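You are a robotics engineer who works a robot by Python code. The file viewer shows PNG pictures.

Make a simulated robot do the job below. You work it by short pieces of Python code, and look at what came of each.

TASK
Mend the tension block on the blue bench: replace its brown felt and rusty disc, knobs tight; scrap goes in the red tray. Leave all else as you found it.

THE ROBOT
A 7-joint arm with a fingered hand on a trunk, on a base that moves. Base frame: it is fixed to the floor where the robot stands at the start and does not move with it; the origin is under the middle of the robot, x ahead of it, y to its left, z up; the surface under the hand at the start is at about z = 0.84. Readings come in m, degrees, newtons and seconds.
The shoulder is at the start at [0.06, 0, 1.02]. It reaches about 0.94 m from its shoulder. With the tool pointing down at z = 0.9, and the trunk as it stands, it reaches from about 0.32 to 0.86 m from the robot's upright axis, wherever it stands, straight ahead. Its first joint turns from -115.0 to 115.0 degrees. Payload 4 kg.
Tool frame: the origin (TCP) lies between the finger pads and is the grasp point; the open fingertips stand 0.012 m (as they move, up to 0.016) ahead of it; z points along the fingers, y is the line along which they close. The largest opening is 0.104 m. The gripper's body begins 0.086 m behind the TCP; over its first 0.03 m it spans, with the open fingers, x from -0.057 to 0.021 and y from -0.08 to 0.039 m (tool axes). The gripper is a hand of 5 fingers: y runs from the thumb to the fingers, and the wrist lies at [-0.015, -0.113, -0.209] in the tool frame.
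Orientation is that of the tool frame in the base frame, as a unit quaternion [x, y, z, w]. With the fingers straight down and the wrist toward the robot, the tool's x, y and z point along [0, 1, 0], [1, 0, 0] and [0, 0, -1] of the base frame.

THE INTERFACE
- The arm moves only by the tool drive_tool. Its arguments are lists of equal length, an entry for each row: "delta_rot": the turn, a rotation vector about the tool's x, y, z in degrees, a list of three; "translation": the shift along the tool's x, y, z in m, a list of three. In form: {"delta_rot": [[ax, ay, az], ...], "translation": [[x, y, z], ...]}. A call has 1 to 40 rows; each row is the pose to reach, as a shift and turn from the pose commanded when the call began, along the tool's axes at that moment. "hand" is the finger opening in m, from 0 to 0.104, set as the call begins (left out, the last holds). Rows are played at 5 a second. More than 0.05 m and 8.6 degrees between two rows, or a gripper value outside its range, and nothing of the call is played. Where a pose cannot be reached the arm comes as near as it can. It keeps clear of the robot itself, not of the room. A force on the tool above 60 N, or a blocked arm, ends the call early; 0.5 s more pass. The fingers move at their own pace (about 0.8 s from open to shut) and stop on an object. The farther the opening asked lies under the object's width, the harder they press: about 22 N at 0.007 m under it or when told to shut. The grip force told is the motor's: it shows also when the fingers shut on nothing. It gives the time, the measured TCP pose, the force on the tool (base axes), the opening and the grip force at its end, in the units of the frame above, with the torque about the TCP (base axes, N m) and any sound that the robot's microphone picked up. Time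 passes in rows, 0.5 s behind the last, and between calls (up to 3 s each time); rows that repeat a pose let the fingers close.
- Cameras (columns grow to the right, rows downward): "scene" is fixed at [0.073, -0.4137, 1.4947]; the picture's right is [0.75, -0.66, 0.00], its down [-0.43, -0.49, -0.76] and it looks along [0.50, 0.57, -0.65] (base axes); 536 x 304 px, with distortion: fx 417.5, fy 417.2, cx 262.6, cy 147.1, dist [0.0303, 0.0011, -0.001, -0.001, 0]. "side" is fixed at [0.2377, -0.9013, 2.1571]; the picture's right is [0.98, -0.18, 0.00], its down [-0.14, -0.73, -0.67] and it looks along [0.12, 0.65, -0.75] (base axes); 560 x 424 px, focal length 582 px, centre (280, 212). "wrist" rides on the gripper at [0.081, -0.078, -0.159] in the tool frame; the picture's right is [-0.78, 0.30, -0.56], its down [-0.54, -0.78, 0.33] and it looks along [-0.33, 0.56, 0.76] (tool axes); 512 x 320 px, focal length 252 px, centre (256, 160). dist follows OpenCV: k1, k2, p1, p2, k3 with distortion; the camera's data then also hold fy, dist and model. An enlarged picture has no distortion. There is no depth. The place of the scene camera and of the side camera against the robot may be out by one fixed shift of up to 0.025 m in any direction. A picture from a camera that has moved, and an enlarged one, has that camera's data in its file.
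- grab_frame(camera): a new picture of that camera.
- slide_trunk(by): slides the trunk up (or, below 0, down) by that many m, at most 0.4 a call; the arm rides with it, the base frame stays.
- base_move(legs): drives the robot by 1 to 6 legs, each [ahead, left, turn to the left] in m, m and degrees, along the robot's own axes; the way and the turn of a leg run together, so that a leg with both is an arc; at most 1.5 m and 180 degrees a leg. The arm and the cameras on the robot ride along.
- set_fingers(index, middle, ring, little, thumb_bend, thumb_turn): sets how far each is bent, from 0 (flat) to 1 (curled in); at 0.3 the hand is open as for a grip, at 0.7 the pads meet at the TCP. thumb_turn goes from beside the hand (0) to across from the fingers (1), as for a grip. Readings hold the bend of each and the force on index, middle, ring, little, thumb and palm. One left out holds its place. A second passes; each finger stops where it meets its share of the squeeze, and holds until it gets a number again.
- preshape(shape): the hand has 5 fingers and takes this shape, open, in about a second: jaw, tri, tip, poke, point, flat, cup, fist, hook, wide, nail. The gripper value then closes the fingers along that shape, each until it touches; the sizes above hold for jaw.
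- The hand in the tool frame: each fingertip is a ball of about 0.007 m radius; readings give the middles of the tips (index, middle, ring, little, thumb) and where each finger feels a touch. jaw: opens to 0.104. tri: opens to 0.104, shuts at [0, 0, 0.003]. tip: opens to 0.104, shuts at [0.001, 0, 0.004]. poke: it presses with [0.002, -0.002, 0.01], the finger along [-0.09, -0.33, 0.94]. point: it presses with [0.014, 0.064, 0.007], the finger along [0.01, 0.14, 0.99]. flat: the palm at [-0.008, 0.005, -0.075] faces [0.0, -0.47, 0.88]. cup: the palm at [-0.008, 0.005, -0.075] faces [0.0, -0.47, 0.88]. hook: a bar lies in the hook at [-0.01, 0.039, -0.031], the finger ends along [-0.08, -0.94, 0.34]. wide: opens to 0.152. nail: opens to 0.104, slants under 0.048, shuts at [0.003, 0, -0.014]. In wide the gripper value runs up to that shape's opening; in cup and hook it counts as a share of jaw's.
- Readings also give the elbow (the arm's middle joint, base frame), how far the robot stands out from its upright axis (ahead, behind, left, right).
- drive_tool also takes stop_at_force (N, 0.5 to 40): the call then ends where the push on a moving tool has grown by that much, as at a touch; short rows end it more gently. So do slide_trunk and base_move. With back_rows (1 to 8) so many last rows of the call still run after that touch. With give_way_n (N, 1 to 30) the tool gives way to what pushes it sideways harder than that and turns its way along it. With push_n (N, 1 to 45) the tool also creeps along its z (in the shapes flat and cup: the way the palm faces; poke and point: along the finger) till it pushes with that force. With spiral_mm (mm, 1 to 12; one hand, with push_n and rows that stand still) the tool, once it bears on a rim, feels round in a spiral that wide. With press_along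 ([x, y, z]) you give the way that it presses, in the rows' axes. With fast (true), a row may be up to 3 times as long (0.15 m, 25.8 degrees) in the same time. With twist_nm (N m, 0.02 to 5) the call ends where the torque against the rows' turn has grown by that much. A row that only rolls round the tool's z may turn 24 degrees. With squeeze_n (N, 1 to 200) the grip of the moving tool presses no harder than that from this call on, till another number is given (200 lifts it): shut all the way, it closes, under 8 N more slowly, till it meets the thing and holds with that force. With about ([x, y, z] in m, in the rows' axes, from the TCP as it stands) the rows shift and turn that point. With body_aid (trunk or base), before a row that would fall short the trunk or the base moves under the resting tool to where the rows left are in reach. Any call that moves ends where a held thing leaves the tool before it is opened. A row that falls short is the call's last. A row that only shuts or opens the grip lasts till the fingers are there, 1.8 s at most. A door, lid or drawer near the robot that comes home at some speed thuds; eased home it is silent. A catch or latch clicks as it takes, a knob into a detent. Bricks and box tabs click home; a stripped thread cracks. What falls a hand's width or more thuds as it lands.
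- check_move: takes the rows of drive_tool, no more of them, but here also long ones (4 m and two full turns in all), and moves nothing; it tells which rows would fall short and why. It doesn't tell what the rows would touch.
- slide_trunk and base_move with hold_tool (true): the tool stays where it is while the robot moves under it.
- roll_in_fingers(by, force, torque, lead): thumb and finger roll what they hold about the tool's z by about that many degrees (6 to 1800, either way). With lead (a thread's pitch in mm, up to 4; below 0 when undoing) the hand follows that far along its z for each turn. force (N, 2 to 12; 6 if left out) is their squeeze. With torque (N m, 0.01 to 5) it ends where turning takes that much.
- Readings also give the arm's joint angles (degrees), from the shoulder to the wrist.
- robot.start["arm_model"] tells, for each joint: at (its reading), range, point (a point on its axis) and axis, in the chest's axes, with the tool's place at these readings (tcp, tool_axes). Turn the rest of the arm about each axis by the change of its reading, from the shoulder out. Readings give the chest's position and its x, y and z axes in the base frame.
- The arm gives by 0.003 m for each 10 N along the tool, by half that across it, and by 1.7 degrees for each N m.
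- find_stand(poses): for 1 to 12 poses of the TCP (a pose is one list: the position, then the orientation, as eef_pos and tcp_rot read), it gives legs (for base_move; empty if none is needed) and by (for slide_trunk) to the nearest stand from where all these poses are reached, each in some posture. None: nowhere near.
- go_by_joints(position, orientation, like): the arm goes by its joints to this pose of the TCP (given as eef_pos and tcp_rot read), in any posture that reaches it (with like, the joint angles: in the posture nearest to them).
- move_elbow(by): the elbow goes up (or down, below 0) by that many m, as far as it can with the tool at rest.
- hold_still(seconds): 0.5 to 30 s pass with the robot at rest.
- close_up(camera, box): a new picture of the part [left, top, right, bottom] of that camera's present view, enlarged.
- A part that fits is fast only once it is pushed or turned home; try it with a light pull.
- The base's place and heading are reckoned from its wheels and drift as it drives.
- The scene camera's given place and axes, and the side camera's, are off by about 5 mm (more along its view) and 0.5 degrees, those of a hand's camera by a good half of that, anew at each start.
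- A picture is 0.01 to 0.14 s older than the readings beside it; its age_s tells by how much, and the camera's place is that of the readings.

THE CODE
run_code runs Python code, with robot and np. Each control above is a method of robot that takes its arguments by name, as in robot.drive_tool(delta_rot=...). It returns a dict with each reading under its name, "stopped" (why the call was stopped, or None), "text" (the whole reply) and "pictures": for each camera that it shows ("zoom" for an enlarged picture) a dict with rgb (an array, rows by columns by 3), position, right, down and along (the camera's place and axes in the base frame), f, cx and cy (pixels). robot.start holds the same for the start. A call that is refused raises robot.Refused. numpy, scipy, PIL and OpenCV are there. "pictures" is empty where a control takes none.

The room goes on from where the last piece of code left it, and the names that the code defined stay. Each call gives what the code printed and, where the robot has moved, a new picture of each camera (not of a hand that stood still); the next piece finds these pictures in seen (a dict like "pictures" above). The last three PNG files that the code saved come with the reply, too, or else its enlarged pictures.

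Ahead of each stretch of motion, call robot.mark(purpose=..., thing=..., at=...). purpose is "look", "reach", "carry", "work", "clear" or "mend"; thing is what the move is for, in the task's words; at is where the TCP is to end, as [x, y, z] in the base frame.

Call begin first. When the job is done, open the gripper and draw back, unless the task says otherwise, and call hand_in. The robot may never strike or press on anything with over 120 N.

Request:
begin()

```text
The code runs in /workdir/runs/start0.
time_s: 0.0
eef_pos: [0.4853, 0.0718, 1.09]
tcp_rot: [0.707, 0.707, 0.0, 0.0]
contact_force: [-0.4, -0.1, 0.5]
torque: [0.01, -0.04, -0.01]
width: 0.1037
grasp_force: 0.0
shape: jaw
bend: [0.3, 0.3, 0.3, 0.3, 0.3, 0.97]
finger forces: [0.0, 0.0, 0.0, 0.1, 0.1, 0.0]
fingertips: [[0.0067, 0.0575, 0.0034], [-0.0111, 0.0586, 0.0039], [-0.0283, 0.0591, 0.0001], [-0.0433, 0.0568, -0.0188], [0.0007, -0.0596, 0.0019]]
joint angles: [-26.3, -4.6, -15.0, 105.9, -11.6, 42.6, 17.0]
elbow: [0.0353, -0.013, 1.3681]
trunk travel left (down, up): [-0.6, 0.39]
robot x, y, heading: [-0.0012, -0.001, 0.1]
stands out: [0.561, 0.276, 0.276, 0.276]
chest position: [0.0006, 0.0012, 1.0202]
chest axes: [[1.0, 0.0, -0.0007], [0.0, 1.0, -0.0007], [0.0007, 0.0007, 1.0]]
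at 0 s; pictures: scene, wrist, side
```

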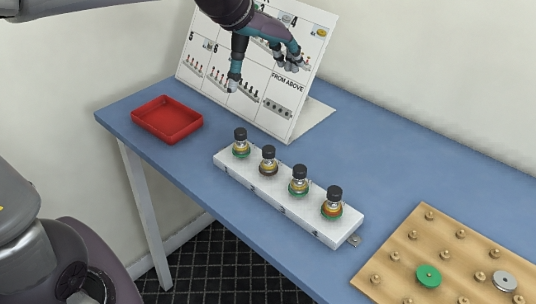

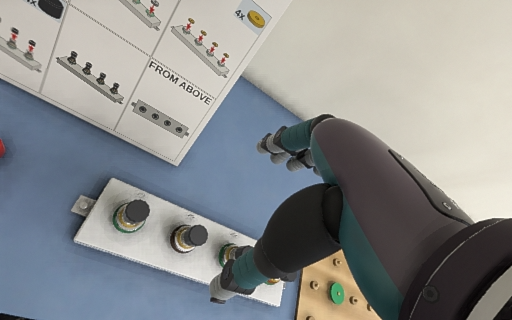

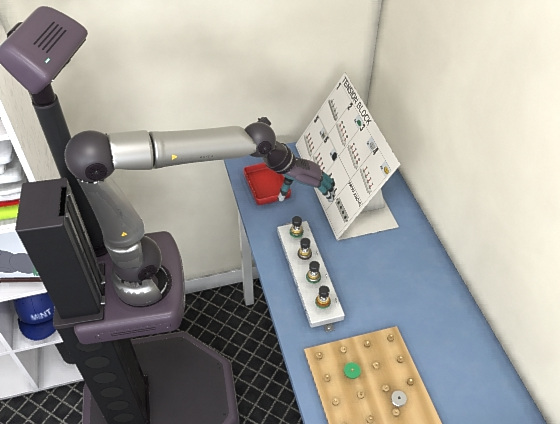

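```python
from PIL import Image
import cv2
print(robot.start.keys())
print(robot.start["arm_model"])
def cu(cam, box, name=None):
    r = robot.close_up(camera=cam, box=box)
    p = r["pictures"]["zoom"]
    if name: Image.fromarray(p["rgb"]).save(name)
    return p
p1=cu("scene",[200,110,380,260],"a.png")
p2=cu("scene",[165,0,345,150],"b.png")
p3=cu("side",[285,65,410,245],"c.png")
print(p1["rgb"].shape, {k:v for k,v in p1.items() if k!="rgb"})
```

```text
dict_keys(['stopped', 'text', 'time_s', 'eef_pos', 'tcp_rot', 'contact_force', 'torque', 'width', 'grasp_force', 'shape', 'bend', 'finger forces', 'fingertips', 'joint angles', 'elbow', 'trunk travel left (down, up)', 'robot x, y, heading', 'stands out', 'chest position', 'chest axes', 'pictures', 'arm_model'])
{'at': [-26.33, -4.63, -14.97, 105.92, -11.56, 42.59, 17.0], 'range': [[-112.0, 112.0], [-18.0, 155.0], [-147.0, 147.0], [2.0, 152.0], [-164.0, 164.0], [-115.0, 115.0], [-172.0, 172.0]], 'point': [[0.0594, -0.0007, -0.0998], [0.0593, -0.0007, 0.0002], [0.0516, -0.0046, 0.1048], [0.0338, -0.0135, 0.349], [0.1413, 0.0087, 0.3269], [0.3698, 0.0558, 0.2798], [0.412, 0.0559, 0.2239]], 'axis': [[0.0007, 0.0007, -1.0], [-0.4435, 0.8963, 0.0003], [-0.073, -0.0365, 0.9967], [-0.1977, 0.98, 0.0214], [0.9601, 0.198, -0.1976], [-0.2334, 0.9564, -0.1754], [0.6023, 0.0006, -0.7982]], 'slides': [False, False, False, False, False, False, False], 'tcp': [0.4834, 0.071, 0.0707], 'tool_axes': [[0.0, 1.0, 0.0008], [1.0, 0.0, 0.0007], [0.0007, 0.0008, -1.0]]}
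(306, 536, 3) {'position': array([ 0.073 , -0.4137,  1.4947]), 'right': array([ 0.7472, -0.6646,  0.    ]), 'down': array([-0.4348, -0.4888, -0.7564]), 'along': array([ 0.5027,  0.5651, -0.6542]), 'f': 852.7, 'cx': 212.1, 'cy': 75.8, 'age_s': 0.082}
at 0 s; pictures: a.png, b.png, c.png
```

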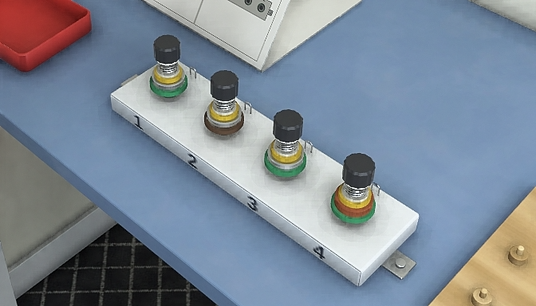

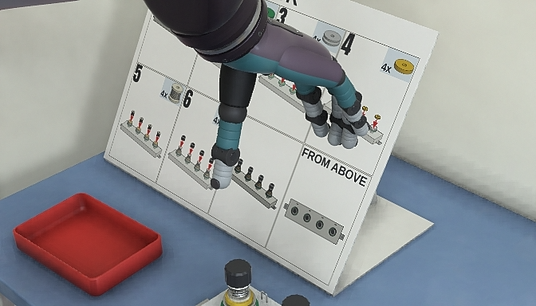

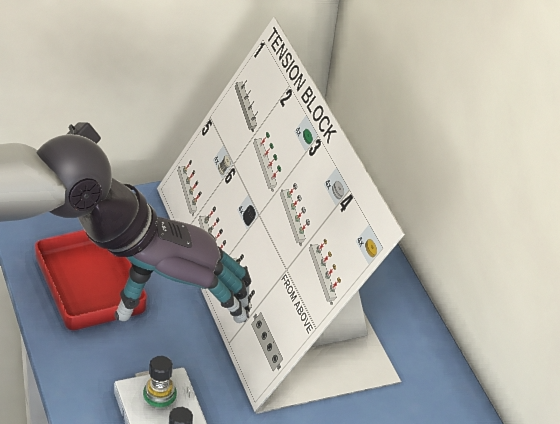

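```python
p1=cu("scene",[220,120,300,185],"a.png")
p2=cu("scene",[280,160,360,225],"b.png")
p3=cu("scene",[350,190,536,304],"c.png")
```

```text
at 0 s; pictures: a.png, b.png, c.png
```

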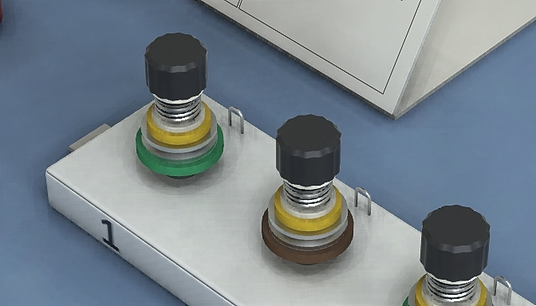

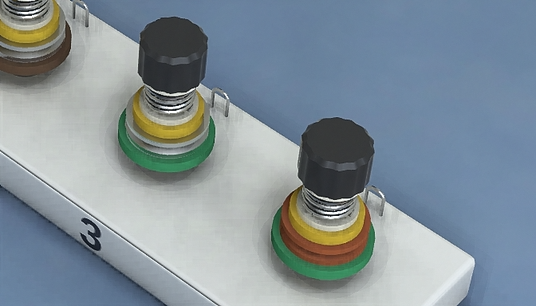

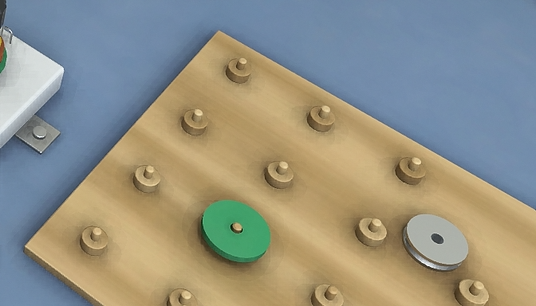

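```python
p1=cu("side",[290,315,450,424],"a.png")
p2=cu("wrist",[100,180,230,270],"b.png")
p3=cu("wrist",[0,0,290,170],"c.png")
```

```text
at 0 s; pictures: a.png, b.png, c.png
```

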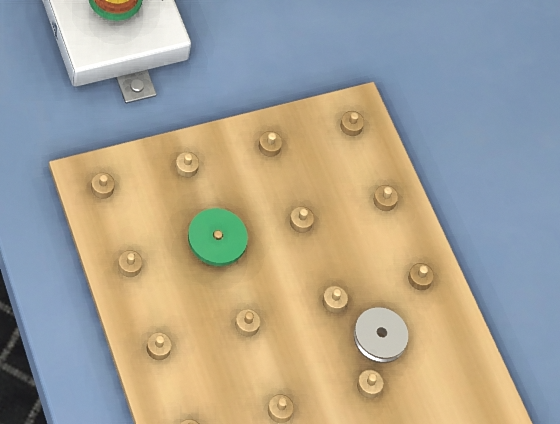

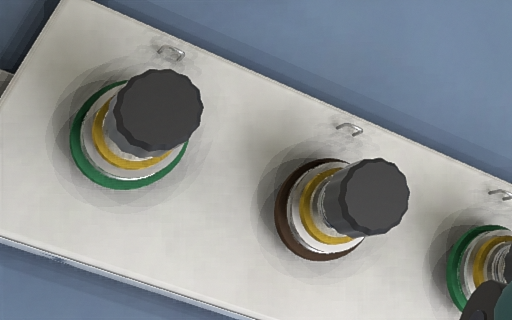

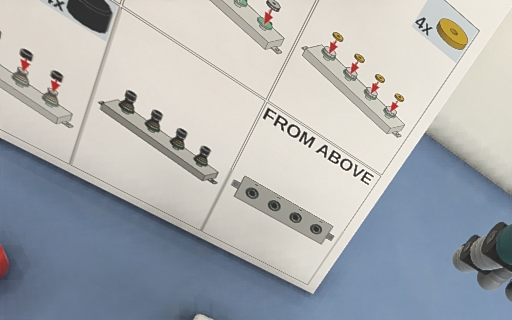

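```python
p1=cu("scene",[270,5,340,45],"a.png")
p2=cu("scene",[190,25,250,60],"b.png")
p3=cu("side",[330,90,400,180],"c.png")
```

```text
at 0 s; pictures: a.png, b.png, c.png
```

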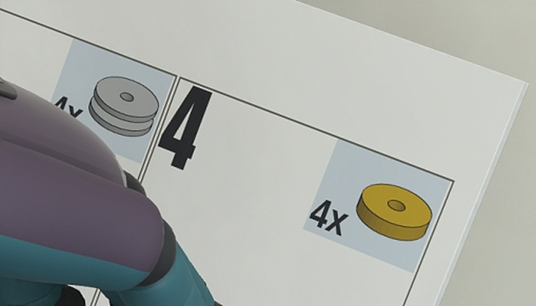

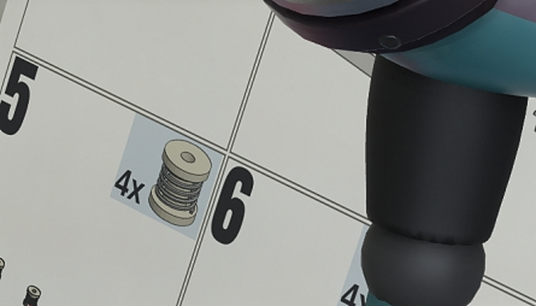

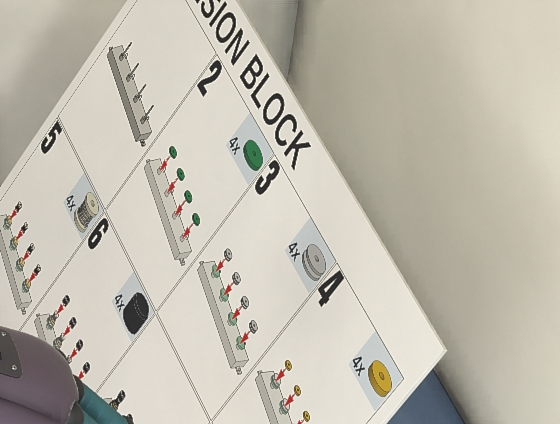

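```python
p1=cu("wrist",[215,0,300,53],"a.png")
p2=cu("scene",[405,250,536,304],"b.png")
p3=cu("side",[275,205,355,335],"c.png")
```

```text
at 0 s; pictures: a.png, b.png, c.png
```

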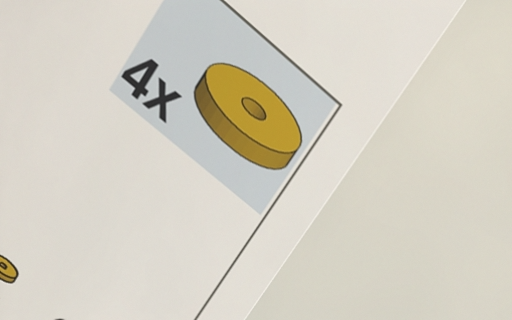

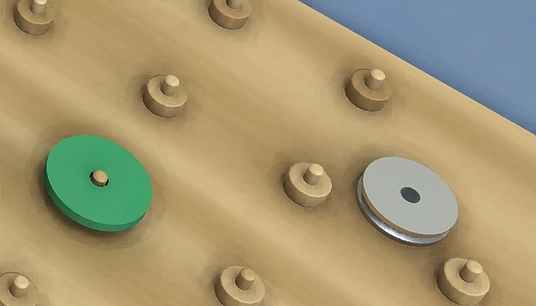

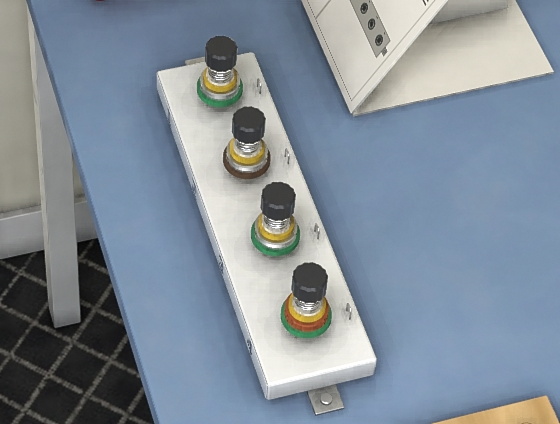

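```python
import time, pickle
from scipy.spatial.transform import Rotation as Rot
from scipy.optimize import least_squares
SZ={"scene":(536,304),"side":(560,424),"wrist":(512,320)}
F0={"scene":(417.5,262.6,147.1),"side":(582,280,212),"wrist":(252,256,160)}
def mosaic(cam, box, s=6):
    W,H=SZ[cam]; f0,cx0,cy0=F0[cam]
    l,t,r,b=box
    tw,th=int(np.ceil(W/s)),int(np.ceil(H/s))
    ow,oh=int((r-l)*s),int((b-t)*s)
    f=f0*s; cx=(cx0-l)*s; cy=(cy0-t)*s
    acc=np.zeros((oh,ow,3),np.float32); wt=np.zeros((oh,ow),np.float32)
    nx=max(1,int(np.ceil((r-l-6)/(tw-6)))); ny=max(1,int(np.ceil((b-t-6)/(th-6))))
    xs=np.linspace(l,max(l,r-tw),nx); ys=np.linspace(t,max(t,b-th),ny)
    for y in ys:
        for x in xs:
            x0=int(min(max(0,round(x)),W-tw)); y0=int(min(max(0,round(y)),H-th))
            p=robot.close_up(camera=cam,box=[x0,y0,x0+tw,y0+th])["pictures"]["zoom"]
            k=f/p["f"]
            M=np.array([[k,0,cx-k*p["cx"]],[0,k,cy-k*p["cy"]]])
            im=cv2.warpAffine(p["rgb"].astype(np.float32),M,(ow,oh),flags=cv2.INTER_CUBIC)
            m=np.zeros(p["rgb"].shape[:2],np.float32); m[2:-2,2:-2]=1
            m=cv2.warpAffine(m,M,(ow,oh),flags=cv2.INTER_NEAREST)
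            acc+=im*m[...,None]; wt+=m
    out=np.clip(acc/np.maximum(wt,1e-6)[...,None],0,255).astype(np.uint8)
    return dict(rgb=out,position=np.array(p["position"]),right=np.array(p["right"]),down=np.array(p["down"]),along=np.array(p["along"]),f=f,cx=cx,cy=cy)
def proj(p,X):
    X=np.asarray(X,float); d=X-p["position"]
    z=d@p["along"]
    return np.stack([p["cx"]+p["f"]*(d@p["right"])/z,p["cy"]+p["f"]*(d@p["down"])/z],-1)
def ray(p,uv):
    d=p["along"]+p["right"]*(uv[0]-p["cx"])/p["f"]+p["down"]*(uv[1]-p["cy"])/p["f"]
    return d/np.linalg.norm(d)
def onz(p,uv,z):
    d=ray(p,uv); return p["position"]+d*(z-p["position"][2])/d[2]
def tri(obs):
    A=np.zeros((3,3)); b=np.zeros(3)
    for p,uv in obs:
        d=ray(p,uv); M=np.eye(3)-np.outer(d,d); A+=M; b+=M@p["position"]
    X=np.linalg.solve(A,b)
    return X,[float(np.linalg.norm(np.cross(X-p["position"],ray(p,uv)))) for p,uv in obs]
def save(p,name,crop=None,k=1):
    im=p["rgb"] if isinstance(p,dict) else p
    if crop: im=im[crop[1]:crop[3],crop[0]:crop[2]]
    if k!=1: im=cv2.resize(im,None,fx=k,fy=k,interpolation=cv2.INTER_CUBIC)
    Image.fromarray(im).save(name)
t=time.time()
S0=mosaic("scene",[200,115,380,260]); 
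D0=mosaic("side",[265,205,360,340]);
W0=mosaic("wrist",[60,170,300,315],4)
print(time.time()-t)
save(S0,"a.png");save(D0,"b.png");save(W0,"c.png")
print({k:v for k,v in W0.items() if k!="rgb"})
```

```text
15.523209571838379
{'position': array([0.4067, 0.1544, 1.2497]), 'right': array([ 0.2947, -0.7765,  0.557 ]), 'down': array([-0.778 , -0.5334, -0.332 ]), 'along': array([ 0.5549, -0.3355, -0.7613]), 'f': 1008, 'cx': 784, 'cy': -40}
at 0 s; pictures: a.png, b.png, c.png
```

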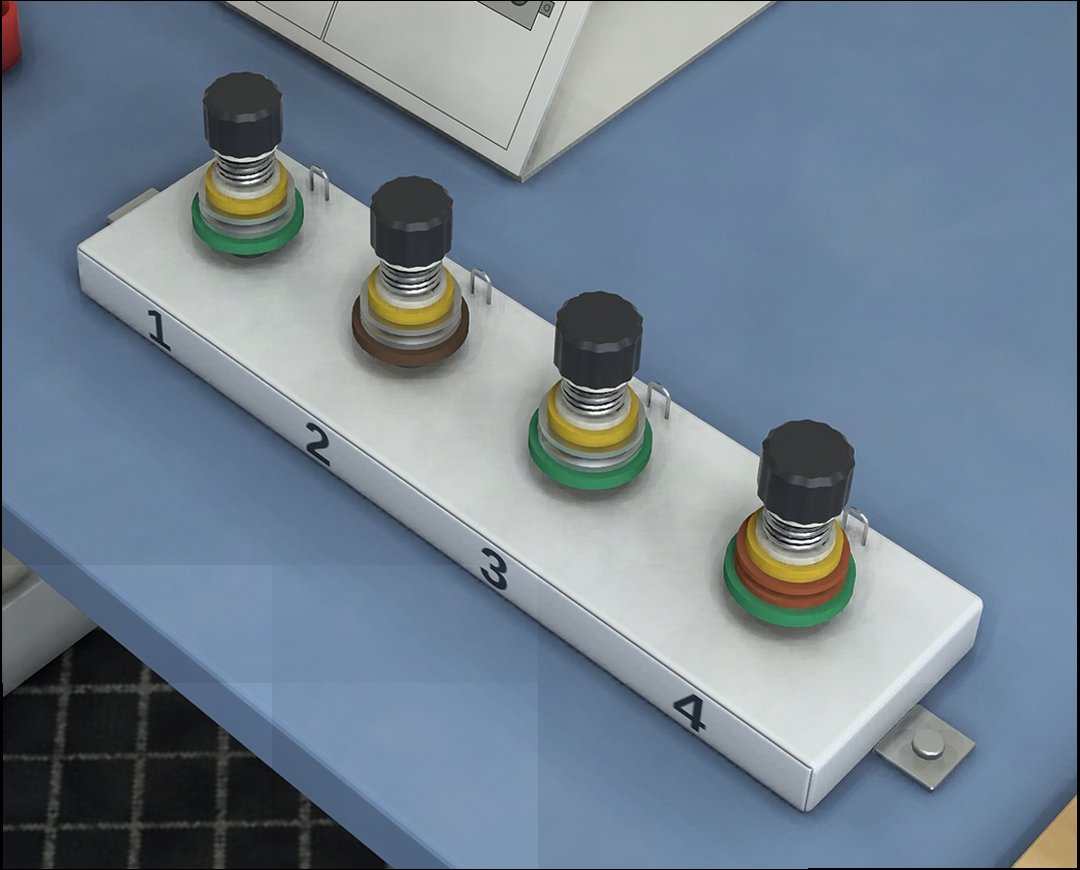

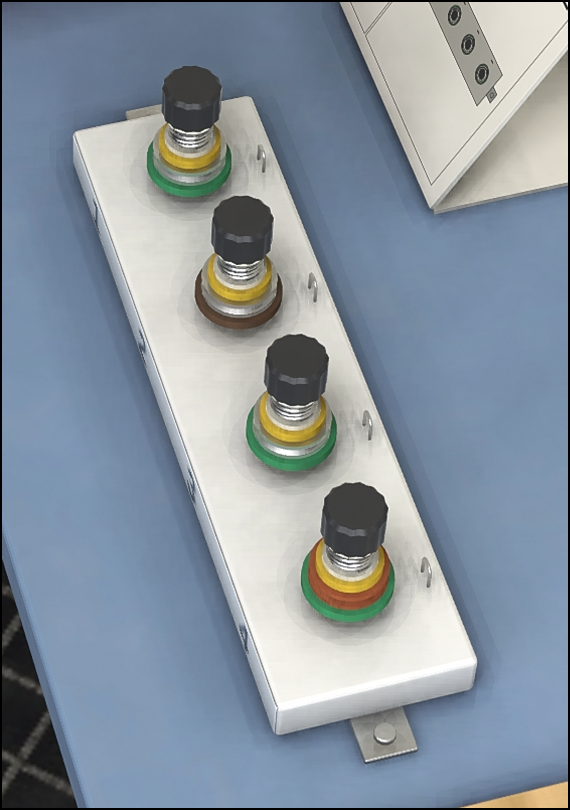

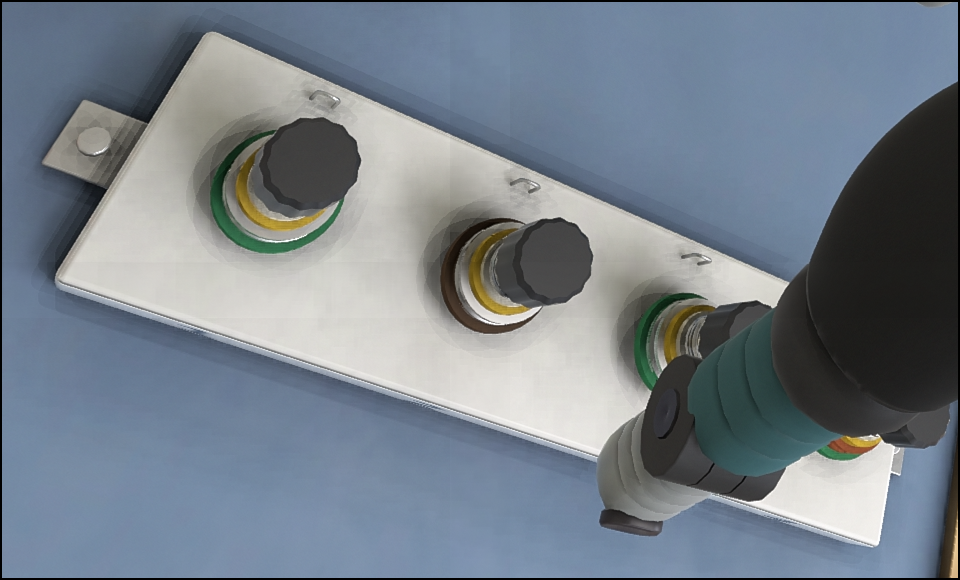

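```python
S1=mosaic("scene",[345,195,536,304]); 
D1=mosaic("side",[295,318,450,424]);
W1=mosaic("wrist",[285,240,395,320],6)
save(S1,"a.png");save(D1,"b.png");save(W1,"c.png")
```

```text
at 0 s; pictures: a.png, b.png, c.png
```

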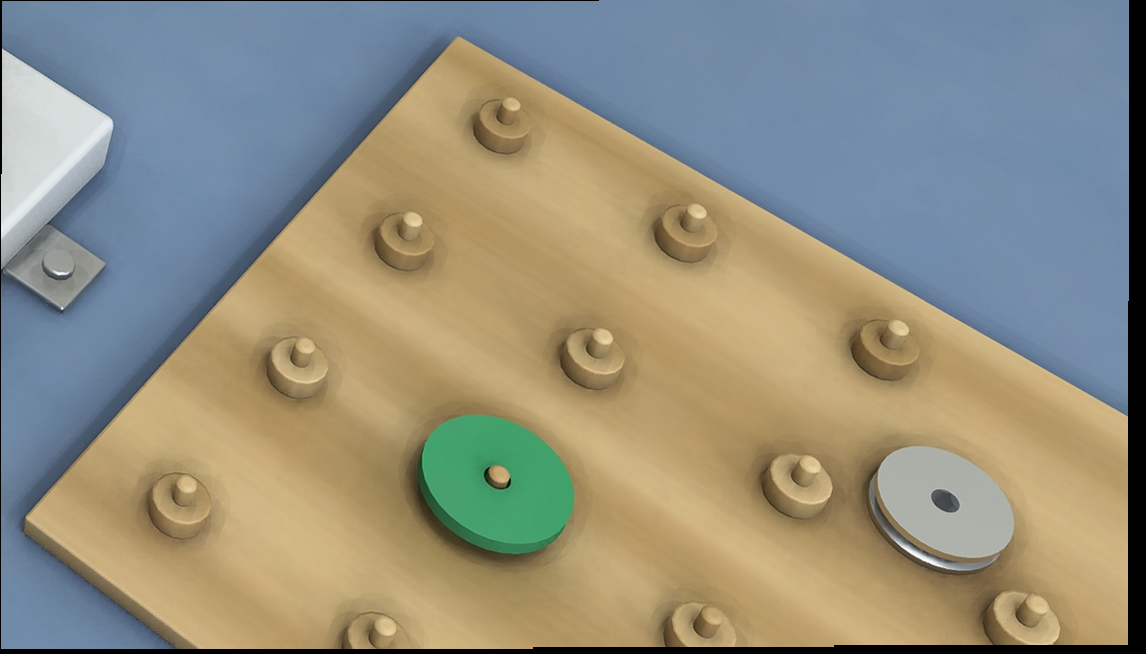

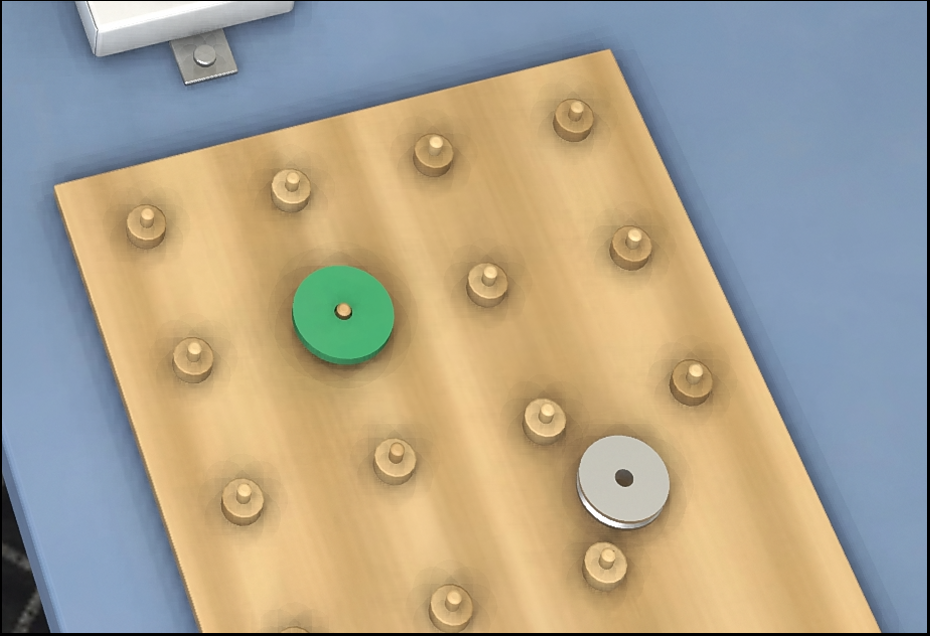

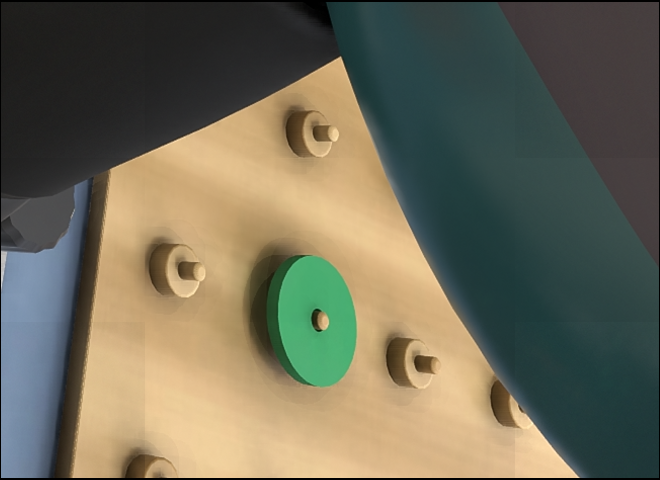

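```python
OBS=[]  # (camname, pic, pointname, uv)
def add(cam,p,d):
    for k,v in d.items(): OBS.append((cam,p,k,np.array(v,float)))
add("scene",S0,dict(K1=(243,94),K2=(411,200),K3=(598,317),K4=(806,447),bolt=(928,742),A=(78,247),C=(982,600),Dd=(810,768)))
add("side",D0,dict(K1=(191,88),K2=(242,219),K3=(297,357),K4=(355,506),bolt=(385,732),A=(73,133),B=(251,97),C=(477,660),Dd=(276,708)))
add("wrist",W0,dict(K1=(311,164),K2=(551,261),A=(55,280),B=(208,31),Dd=(877,546)))
add("scene",S1,dict(P00=(185,483),P01=(304,345),P02=(412,219),P03=(511,104),P11=(498,473),P12=(602,336),P13=(696,211),P23=(898,327),P22=(809,463),P21=(710,613),P10=(384,624),P32=(1036,603),disc=(945,500),bc0=(25,519),bc1=(458,37)))
add("side",D1,dict(P00=(147,213),P01=(292,178),P02=(436,142),P03=(577,107),P10=(194,347),P11=(344,309),P12=(490,272),P13=(634,235),P21=(397,449),P22=(547,409),P23=(695,370),P32=(608,555),disc=(624,477),bc0=(55,185),bc1=(610,49)))
add("wrist",W1,dict(P12=(332,133),P01=(198,271),P11=(322,320),P21=(433,365)))
names=sorted(set(o[2] for o in OBS))
for n in names:
    X,e=tri([(o[1],o[3]) for o in OBS if o[2]==n and o[0]!="wrist"]) if len([o for o in OBS if o[2]==n and o[0]!="wrist"])>1 else (np.zeros(3),[])
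    X2,e2=tri([(o[1],o[3]) for o in OBS if o[2]==n])
    print(n,X.round(4),np.round(e,4),X2.round(4),np.round(e2,4))
```

```text
A [0.4198 0.1289 0.9195] [0.0005 0.0005] [0.4343 0.1666 0.8795] [0.0088 0.009  0.0043]
B [0. 0. 0.] [] [0.5191 0.1786 0.8683] [0.0022 0.0022]
C [ 0.5364 -0.1695  0.9054] [0.002 0.002] [ 0.5364 -0.1695  0.9054] [0.002 0.002]
Dd [ 0.4496 -0.1766  0.9066] [0.0026 0.0026] [ 0.4637 -0.1559  0.8672] [0.0115 0.0084 0.0053]
K1 [0.4669 0.0936 0.9822] [0.0009 0.0009] [0.4812 0.1272 0.9477] [0.0105 0.008  0.0058]
K2 [0.4742 0.0193 0.9795] [0.0015 0.0015] [0.4893 0.0507 0.9425] [0.0118 0.008  0.0063]
K3 [ 0.4821 -0.055   0.9767] [0.0017 0.0017] [ 0.4821 -0.055   0.9767] [0.0017 0.0017]
K4 [ 0.4894 -0.1305  0.9745] [0.0021 0.0021] [ 0.4894 -0.1305  0.9745] [0.0021 0.0021]
P00 [ 0.4522 -0.2597  0.9036] [0.0025 0.0025] [ 0.4522 -0.2597  0.9036] [0.0025 0.0025]
P01 [ 0.5123 -0.2554  0.9039] [0.0025 0.0025] [ 0.5275 -0.2392  0.8664] [0.0129 0.0081 0.0069]
P02 [ 0.5731 -0.2504  0.9037] [0.0022 0.0022] [ 0.5731 -0.2504  0.9037] [0.0022 0.0022]
P03 [ 0.6333 -0.2458  0.9039] [0.002 0.002] [ 0.6333 -0.2458  0.9039] [0.002 0.002]
P10 [ 0.4576 -0.3176  0.9022] [0.0027 0.0027] [ 0.4576 -0.3176  0.9022] [0.0027 0.0027]
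P11 [ 0.5185 -0.3128  0.9017] [0.0024 0.0024] [ 0.5328 -0.2998  0.866 ] [0.013  0.0077 0.0072]
P12 [ 0.5784 -0.3085  0.9025] [0.0023 0.0023] [ 0.5946 -0.2952  0.8667] [0.0138 0.0077 0.008 ]
P13 [ 0.6385 -0.3038  0.9028] [0.0022 0.0022] [ 0.6385 -0.3038  0.9028] [0.0022 0.0022]
P21 [ 0.5237 -0.371   0.9004] [0.0026 0.0026] [ 0.5378 -0.3604  0.8651] [0.0135 0.0078 0.0077]
P22 [ 0.5837 -0.3665  0.9015] [0.0024 0.0024] [ 0.5837 -0.3665  0.9015] [0.0024 0.0024]
P23 [ 0.644  -0.362   0.9019] [0.0022 0.0022] [ 0.644  -0.362   0.9019] [0.0022 0.0022]
P32 [ 0.5892 -0.425   0.9001] [0.0024 0.0024] [ 0.5892 -0.425   0.9001] [0.0024 0.0024]
bc0 [ 0.421  -0.2335  0.8886] [0.0023 0.0023] [ 0.421  -0.2335  0.8886] [0.0023 0.0023]
bc1 [ 0.6595 -0.215   0.8893] [0.0018 0.0018] [ 0.6595 -0.215   0.8893] [0.0018 0.0018]
bolt [ 0.4944 -0.1858  0.8885] [0.0023 0.0023] [ 0.4944 -0.1858  0.8885] [0.0023 0.0023]
disc [ 0.6057 -0.3955  0.8953] [0.0021 0.0021] [ 0.6057 -0.3955  0.8953] [0.0021 0.0021]
at 0 s; pictures: none, as the robot has not moved
```

```python
S2=mosaic("scene",[215,30,315,100]); D2=mosaic("side",[270,160,345,210]); W2=mosaic("wrist",[195,110,340,315],4)
st=robot.start
def Tof(r): return np.array(r["eef_pos"]),Rot.from_quat(r["tcp_rot"]).as_matrix()
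p,R=Tof(st)
tips=p+np.array(st["fingertips"])@R.T
print(tips)
for nm,P in (("a.png",S2),("b.png",D2),("c.png",W2)):
    im=P["rgb"].copy()
    for X in tips:
        uv=proj(P,X); rr=P["f"]*0.007/((X-P["position"])@P["along"])
        cv2.circle(im,tuple(int(round(a)) for a in uv),int(rr),(255,0,0),1); print(nm,uv.round(1),round(rr,1))
    save(im,nm,k=1.5 if nm!="c.png" else 1)
```

```text
[[0.5428 0.0785 1.0866]
 [0.5439 0.0607 1.0861]
 [0.5444 0.0435 1.0899]
 [0.5421 0.0285 1.1088]
 [0.4257 0.0725 1.0881]]
a.png [362.3 266. ] 22.4
a.png [404.2 288.7] 22.7
a.png [445.  299.7] 23.1
a.png [477.8 267.5] 23.8
a.png [ 77.7 411.5] 24.4
b.png [348.7 196.3] 16.5
b.png [361.1 227. ] 16.7
b.png [372.7 250.3] 16.8
b.png [379.2 246.2] 17.1
b.png [ 79.3 241. ] 16.8
c.png [280.7 149.6] 31.3
c.png [339.8 189.4] 30.4
c.png [405.5 221.8] 30.0
c.png [509.6 238.6] 31.4
c.png [113.7 716.7] 43.8
at 0 s; pictures: a.png, b.png, c.png
```

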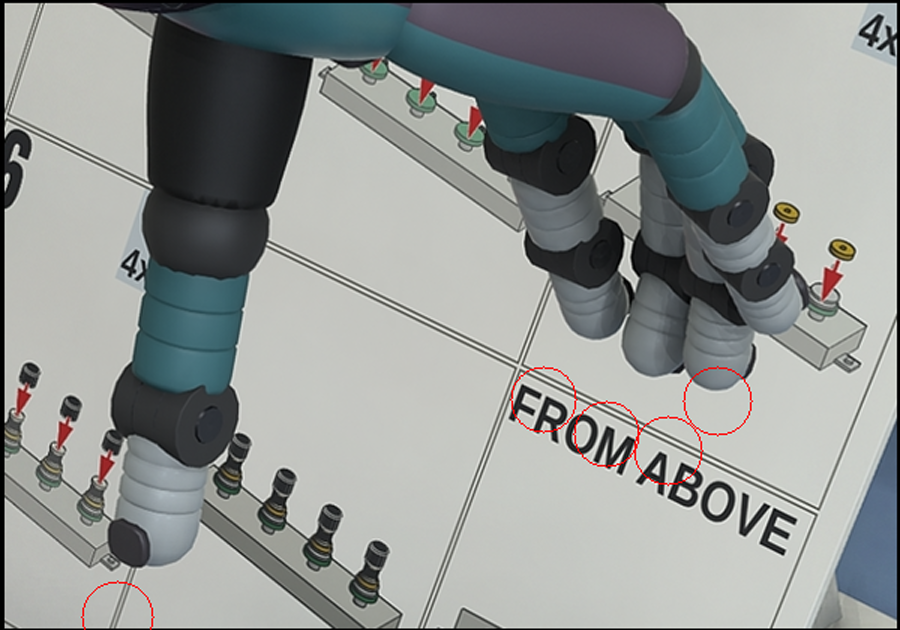

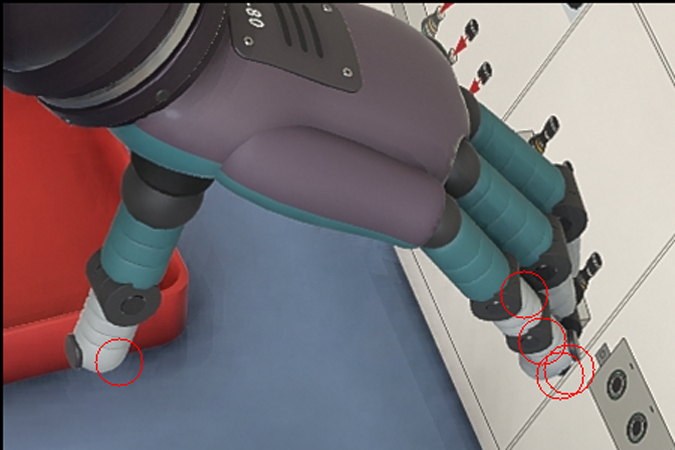

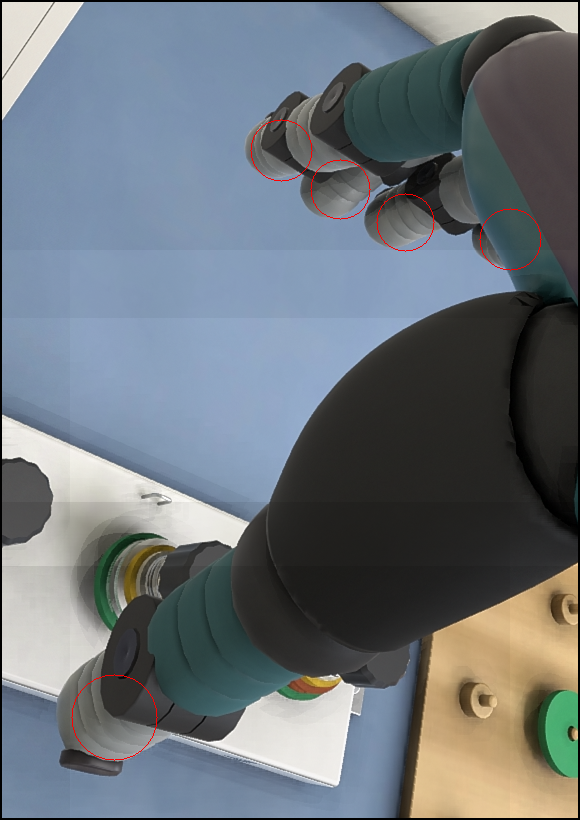

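```python
FIX=[("scene",S2,tips[0],np.array([595,305])/1.5,4),("scene",S2,tips[1],np.array([655,342])/1.5,4),("scene",S2,tips[2],np.array([718,356])/1.5,4),("scene",S2,tips[3],np.array([768,302])/1.5,4),("scene",S2,tips[4],np.array([157,530])/1.5,5),
("side",D2,tips[4],np.array([100,350])/1.5,4),("side",D2,tips[3],np.array([543,357])/1.5,4),
("wrist",W2,tips[0],np.array([277,150.]),5),("wrist",W2,tips[1],np.array([334,189.]),5),("wrist",W2,tips[2],np.array([397,221.]),5),("wrist",W2,tips[4],np.array([103,712.]),8)]
CAL={c:np.zeros(6) for c in ("scene","side","wrist")}
def corr(cam,p,c=None):
    c=CAL[cam] if c is None else c
    A=np.stack([p["right"],p["down"],p["along"]],1)
    A2=A@Rot.from_rotvec(c[3:]).as_matrix()
    q=dict(p); q["right"],q["down"],q["along"]=A2.T
    q["position"]=p["position"]+(A@c[:3] if cam=="wrist" else c[:3])
    return q
LEVEL=[["K1","K2","K3","K4"],["A","B","C","Dd"],["P00","P01","P02","P03","P10","P11","P12","P13","P21","P22","P23","P32"],["bc0","bc1"]]
PTS={}
def BA(verbose=True,sig=1.5):
    names=sorted(set(o[2] for o in OBS)); idx={n:i for i,n in enumerate(names)}
    X0=np.array([PTS[n] if n in PTS else tri([(corr(o[0],o[1]),o[3]) for o in OBS if o[2]==n])[0] for n in names])
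    cams=["scene","side","wrist"]
    def res(v):
        C={c:v[6*i:6*i+6] for i,c in enumerate(cams)}; X=v[18:].reshape(-1,3); r=[]
        cache={}
        def cc(cam,p):
            if id(p) not in cache: cache[id(p)]=corr(cam,p,C[cam])
            return cache[id(p)]
        for cam,p,n,uv in OBS: r+=list((proj(cc(cam,p),X[idx[n]])-uv)/sig)
        for cam,p,Y,uv,s in FIX: r+=list((proj(cc(cam,p),Y)-uv)/s)
        for c in ("scene","side"): r+=list(C[c][:3]/0.015)+list(C[c][3:]/np.radians(0.5))
        r+=list(C["wrist"][:3]/0.002)+list(C["wrist"][3:]/np.radians(0.3))
        for L in LEVEL:
            z=np.array([X[idx[n],2] for n in L if n in idx]); r+=list((z-z.mean())/0.0003)
        return np.array(r)
    s=least_squares(res,np.concatenate([CAL[c] for c in cams]+[X0.ravel()]),loss="soft_l1",x_scale=0.001)
    for i,c in enumerate(cams): CAL[c]=s.x[6*i:6*i+6]
    X=s.x[18:].reshape(-1,3); cov=np.linalg.inv(s.jac.T@s.jac); sd=np.sqrt(np.diag(cov))[18:].reshape(-1,3)
    for n in names: PTS[n]=X[idx[n]]
    if verbose:
        for c in cams: print(c,CAL[c][:3].round(4),np.degrees(CAL[c][3:]).round(2))
        for n in names: print(n,PTS[n].round(4),sd[idx[n]].round(4),[ (o[0],np.round(proj(corr(o[0],o[1]),PTS[n])-o[3],1).tolist()) for o in OBS if o[2]==n])
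        for cam,p,Y,uv,s_ in FIX: print(cam,(proj(corr(cam,p),Y)-uv).round(1))
BA()
```

```text
scene [-0.003   0.0063 -0.0205] [-0.19 -0.17 -0.2 ]
side [0.0006 0.0011 0.0007] [-0.19  0.23  0.01]
wrist [ 0.001  -0.0002 -0.0013] [-0.04  0.1  -0.07]
A [0.4355 0.1708 0.8598] [0.0012 0.0014 0.002 ] [('scene', [-0.1, -0.1]), ('side', [2.0, 0.5]), ('wrist', [-0.4, 0.4])]
B [0.5243 0.1783 0.8597] [0.0013 0.0014 0.002 ] [('side', [-0.5, -0.2]), ('wrist', [0.3, -0.2])]
C [ 0.5514 -0.1507  0.8597] [0.0016 0.0016 0.002 ] [('scene', [0.2, -0.7]), ('side', [-0.6, 0.6])]
Dd [ 0.4621 -0.1576  0.8598] [0.0013 0.0017 0.002 ] [('scene', [0.7, 0.1]), ('side', [0.8, -0.6]), ('wrist', [-1.6, 1.2])]
K1 [0.4829 0.1302 0.9301] [0.0009 0.001  0.0015] [('scene', [-0.3, 1.1]), ('side', [0.3, -0.1]), ('wrist', [-0.0, -0.4])]
K2 [0.4895 0.0506 0.93  ] [0.0009 0.0009 0.0015] [('scene', [-0.5, 0.8]), ('side', [-0.5, -1.1]), ('wrist', [1.2, -0.6])]
K3 [ 0.4967 -0.0292  0.93  ] [0.0011 0.0011 0.0015] [('scene', [0.2, -0.1]), ('side', [-0.3, -0.2])]
K4 [ 0.5034 -0.1092  0.93  ] [0.0012 0.0014 0.0015] [('scene', [0.2, 0.0]), ('side', [-0.3, -0.3])]
P00 [ 0.4635 -0.2451  0.8598] [0.0015 0.0021 0.0021] [('scene', [-0.2, -0.1]), ('side', [0.2, 0.4])]
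P01 [ 0.5261 -0.2403  0.8597] [0.0016 0.0021 0.002 ] [('scene', [0.1, 0.0]), ('side', [0.6, -0.3]), ('wrist', [-0.2, 0.4])]
P02 [ 0.5887 -0.2353  0.8597] [0.0018 0.0021 0.0021] [('scene', [0.1, -0.1]), ('side', [-0.2, -0.0])]
P03 [ 0.6512 -0.2304  0.8597] [0.0021 0.0021 0.0021] [('scene', [0.1, -0.2]), ('side', [-0.2, 0.0])]
P10 [ 0.4687 -0.3055  0.8598] [0.0017 0.0024 0.0021] [('scene', [-0.4, 0.2]), ('side', [0.6, 0.2])]
P11 [ 0.5312 -0.3006  0.8598] [0.0017 0.0024 0.0021] [('scene', [0.3, -0.1]), ('side', [-0.4, 0.2]), ('wrist', [-0.4, -0.1])]
P12 [ 0.5936 -0.2958  0.8598] [0.0019 0.0024 0.0021] [('scene', [-0.0, 0.2]), ('side', [-0.2, 0.0]), ('wrist', [-0.0, -0.4])]
P13 [ 0.6561 -0.2907  0.8597] [0.0022 0.0024 0.0021] [('scene', [0.1, 0.0]), ('side', [-0.0, -0.1])]
P21 [ 0.5362 -0.3608  0.8597] [0.0019 0.0027 0.0021] [('scene', [-0.1, 0.4]), ('side', [-0.2, -0.8]), ('wrist', [1.2, -0.4])]
P22 [ 0.5987 -0.3561  0.8598] [0.0021 0.0027 0.0021] [('scene', [-0.2, 0.3]), ('side', [0.3, -0.1])]
P23 [ 0.6612 -0.3511  0.8598] [0.0024 0.0028 0.0021] [('scene', [-0.1, 0.1]), ('side', [0.1, -0.0])]
P32 [ 0.6038 -0.4166  0.8597] [0.0023 0.0031 0.0021] [('scene', [0.1, 0.3]), ('side', [0.1, -0.6])]
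bc0 [ 0.4313 -0.218   0.8435] [0.0016 0.0021 0.0024] [('scene', [-0.1, -0.9]), ('side', [-0.4, 1.8])]
bc1 [ 0.679  -0.198   0.8435] [0.0023 0.002  0.0024] [('scene', [-0.2, -0.3]), ('side', [0.0, 0.5])]
bolt [ 0.5081 -0.1676  0.8417] [0.0017 0.0019 0.0026] [('scene', [-0.1, -0.2]), ('side', [-0.0, 0.3])]
disc [ 0.6211 -0.3861  0.854 ] [0.0024 0.003  0.0024] [('scene', [-0.1, -0.3]), ('side', [-0.1, 0.4])]
scene [-2.5  0.7]
scene [ 0.6 -1.3]
scene [ 0.6 -0.1]
scene [1.6 1.3]
scene [ 0.2 -6.2]
side [-2.2 -0.7]
side [ 2.3 -0.1]
wrist [-2.8  0.2]
wrist [-0.9  0.8]
wrist [1.4 1. ]
wrist [3.1 0.9]
at 0 s; pictures: none, as the robot has not moved
```

```python
def circ(c,z,r,n=90):
    a=np.linspace(0,2*np.pi,n); return np.stack([c[0]+r*np.cos(a),c[1]+r*np.sin(a),np.full(n,z)],1)
def view(cam,p,X,half=0.035,out=700,circles=(),pts=(),lines=()):
    q=corr(cam,p); uv=proj(q,X); hp=q["f"]*half/((np.asarray(X)-q["position"])@q["along"]); k=out/(2*hp)
    M=np.array([[k,0,out/2-k*uv[0]],[0,k,out/2-k*uv[1]]])
    im=cv2.warpAffine(q["rgb"],M,(out,out),flags=cv2.INTER_CUBIC)
    q=dict(q); q["f"]=q["f"]*k; q["cx"]=k*q["cx"]+M[0,2]; q["cy"]=k*q["cy"]+M[1,2]; q["raw"]=im.copy()
    for c,z,r in circles:
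        P=proj(q,circ(c,z,r,60))
        for u in P: cv2.circle(im,(int(round(u[0])),int(round(u[1]))),1,(255,0,0),-1)
    for Y in pts:
        u=proj(q,Y); cv2.drawMarker(im,(int(round(u[0])),int(round(u[1]))),(255,0,255),cv2.MARKER_CROSS,10,1)
    for L in lines:
        P=proj(q,np.array(L)); cv2.polylines(im,[np.round(P).astype(np.int32)],False,(0,255,255),1)
    q["rgb"]=im
    return q
K2=PTS["K2"];K4=PTS["K4"]
v1=view("scene",S0,[K4[0],K4[1],0.897],0.04,900)
v2=view("scene",S0,[K2[0],K2[1],0.897],0.04,900)
save(v1,"a.png");save(v2,"b.png")
v3=view("scene",S1,PTS["disc"]-[0,0,0.005],0.04,800); save(v3,"c.png")
```

```text
at 0 s; pictures: a.png, b.png, c.png
```

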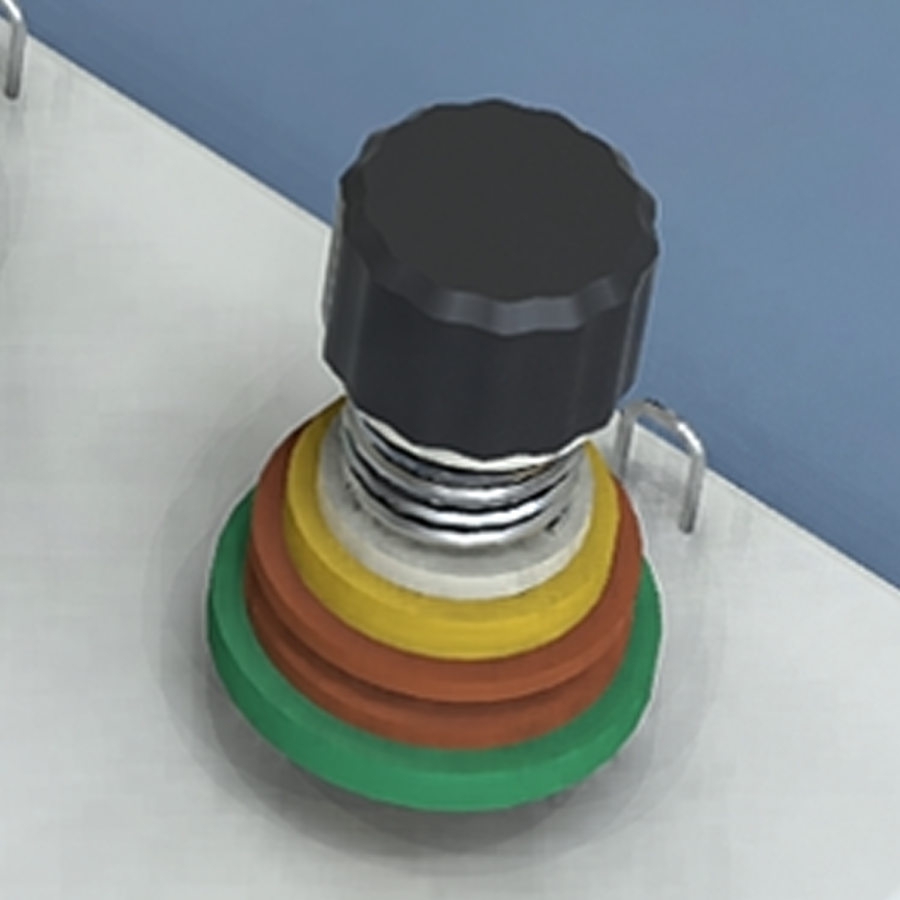

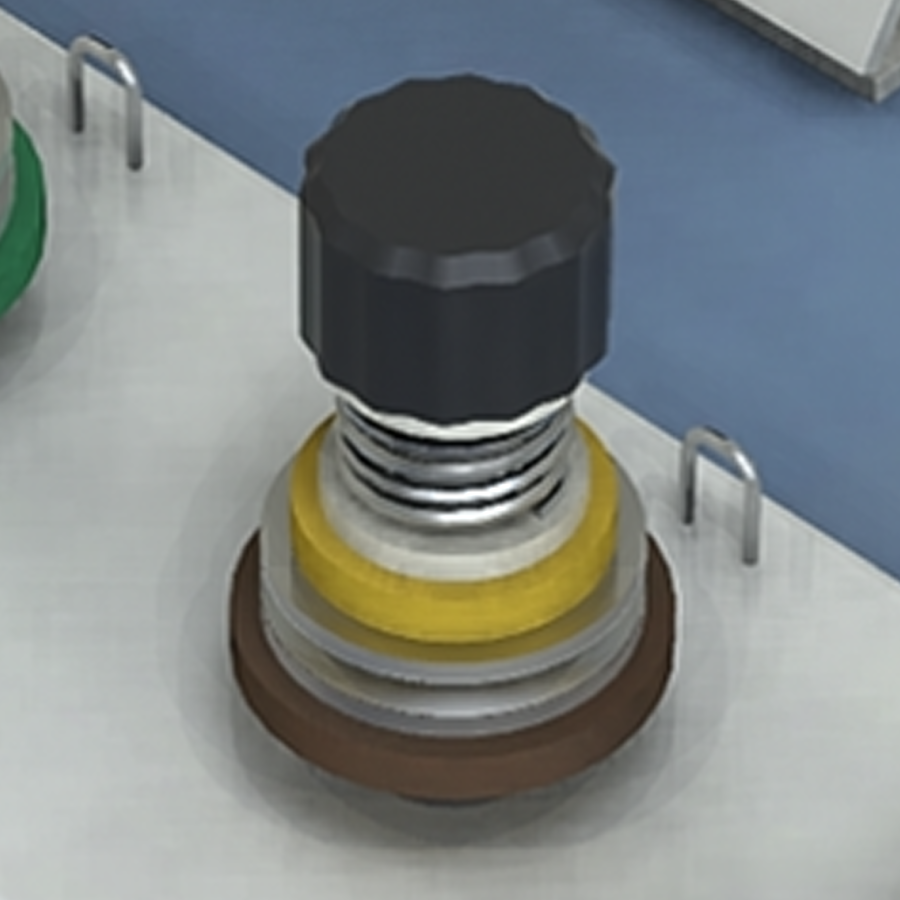

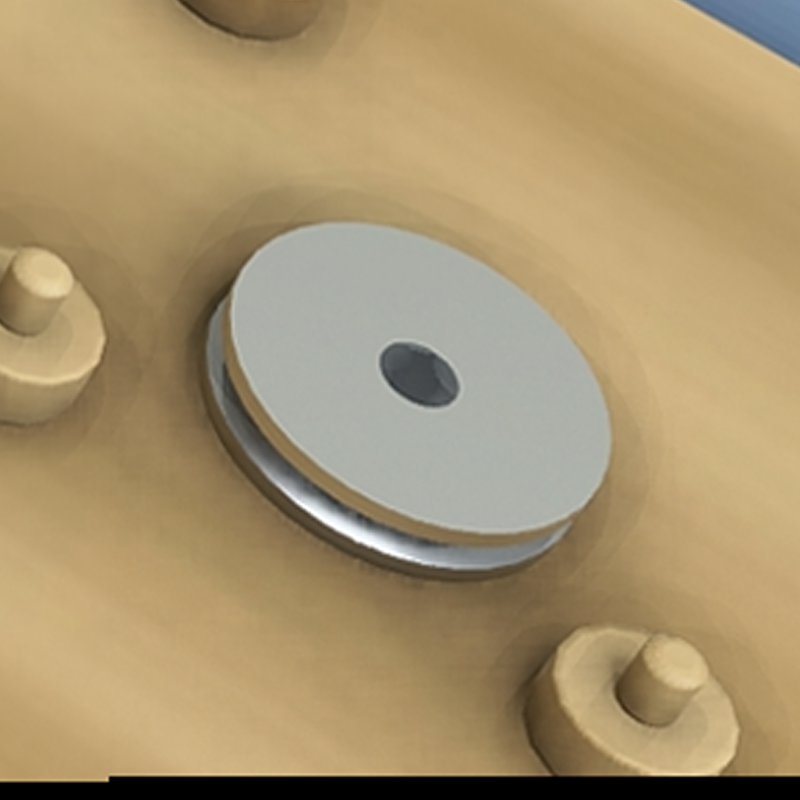

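```python
def fit_rz(q,c,left,right,fronts):
    out=[]
    for fr in fronts:
        def res(v):
            P=proj(q,circ(c,v[1],v[0],720))
            return [(P[:,0].max()-P[:,0].min())-(right-left),P[:,1].max()-fr]
        s=least_squares(res,[0.015,0.89],x_scale=0.001,diff_step=1e-4); out.append(s.x.round(4).tolist())
    return out
print("knob",fit_rz(v2,K2,300,613,[287]),fit_rz(v2,K2,300,608,[423]))
print("spring cap",fit_rz(v2,K2,318,590,[440,553,580]))
print("yellow",fit_rz(v2,K2,292,617,[603,641]))
print("disc",fit_rz(v2,K2,260,646,[665,686,718,735]))
print("felt",fit_rz(v2,K2,230,678,[763,800]))
print("4: knob",fit_rz(v1,K4,333,659,[332]),fit_rz(v1,K4,322,640,[460]))
print("spring cap",fit_rz(v1,K4,316,594,[575,598]))
print("yellow",fit_rz(v1,K4,285,617,[625,660]))
print("disc",fit_rz(v1,K4,247,641,[685,702,735,749]))
print("felt",fit_rz(v1,K4,208,662,[778,811]))
d=PTS["disc"]
print("new disc",fit_rz(v3,d,231,611,[534,547]),fit_rz(v3,d,206,580,[570,582]))
print("hole",fit_rz(v3,d,380,461,[408]))
f=PTS["P11"]
v4=view("scene",S1,f-[0,0,0.005],0.04,800,circles=[(f,0.8575,0.02),(f,0.8525,0.02),(f,0.8598,0.0025)]); save(v4,"a.png")
f=PTS["P01"]
v5=view("scene",S1,f-[0,0,0.005],0.02,800,circles=[(f,0.852,0.008),(f,0.844,0.008),(f,0.8598,0.0025)]); save(v5,"b.png")
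cs=[(K2,0.930,0.012),(K2,0.912,0.0135),(K2,0.891,0.0125),(K2,0.888,0.015),(K2,0.883,0.0175),(K2,0.874,0.021),(K2,0.869,0.021)]
save(view("wrist",W0,[K2[0],K2[1],0.897],0.04,800,circles=cs),"c.png")
```

```text
knob [[0.0136, 0.9287]] [[0.0135, 0.9128]]
spring cap [[0.012, 0.9093], [0.0121, 0.8959], [0.0121, 0.8926]]
yellow [[0.0145, 0.8921], [0.0145, 0.8875]]
disc [[0.0173, 0.8872], [0.0173, 0.8846], [0.0174, 0.8807], [0.0174, 0.8786]]
felt [[0.0202, 0.8779], [0.0203, 0.8734]]
4: knob [[0.014, 0.9279]] [[0.0138, 0.9114]]
spring cap [[0.0123, 0.8944], [0.0123, 0.8914]]
yellow [[0.0147, 0.8906], [0.0148, 0.8859]]
disc [[0.0175, 0.8858], [0.0176, 0.8835], [0.0176, 0.8791], [0.0177, 0.8772]]
felt [[0.0204, 0.8765], [0.0205, 0.872]]
new disc [[0.0174, 0.8535], [0.0174, 0.8512]] [[0.0172, 0.8466], [0.0173, 0.8444]]
hole [[0.0037, 0.8536]]
at 0 s; pictures: a.png, b.png, c.png
```

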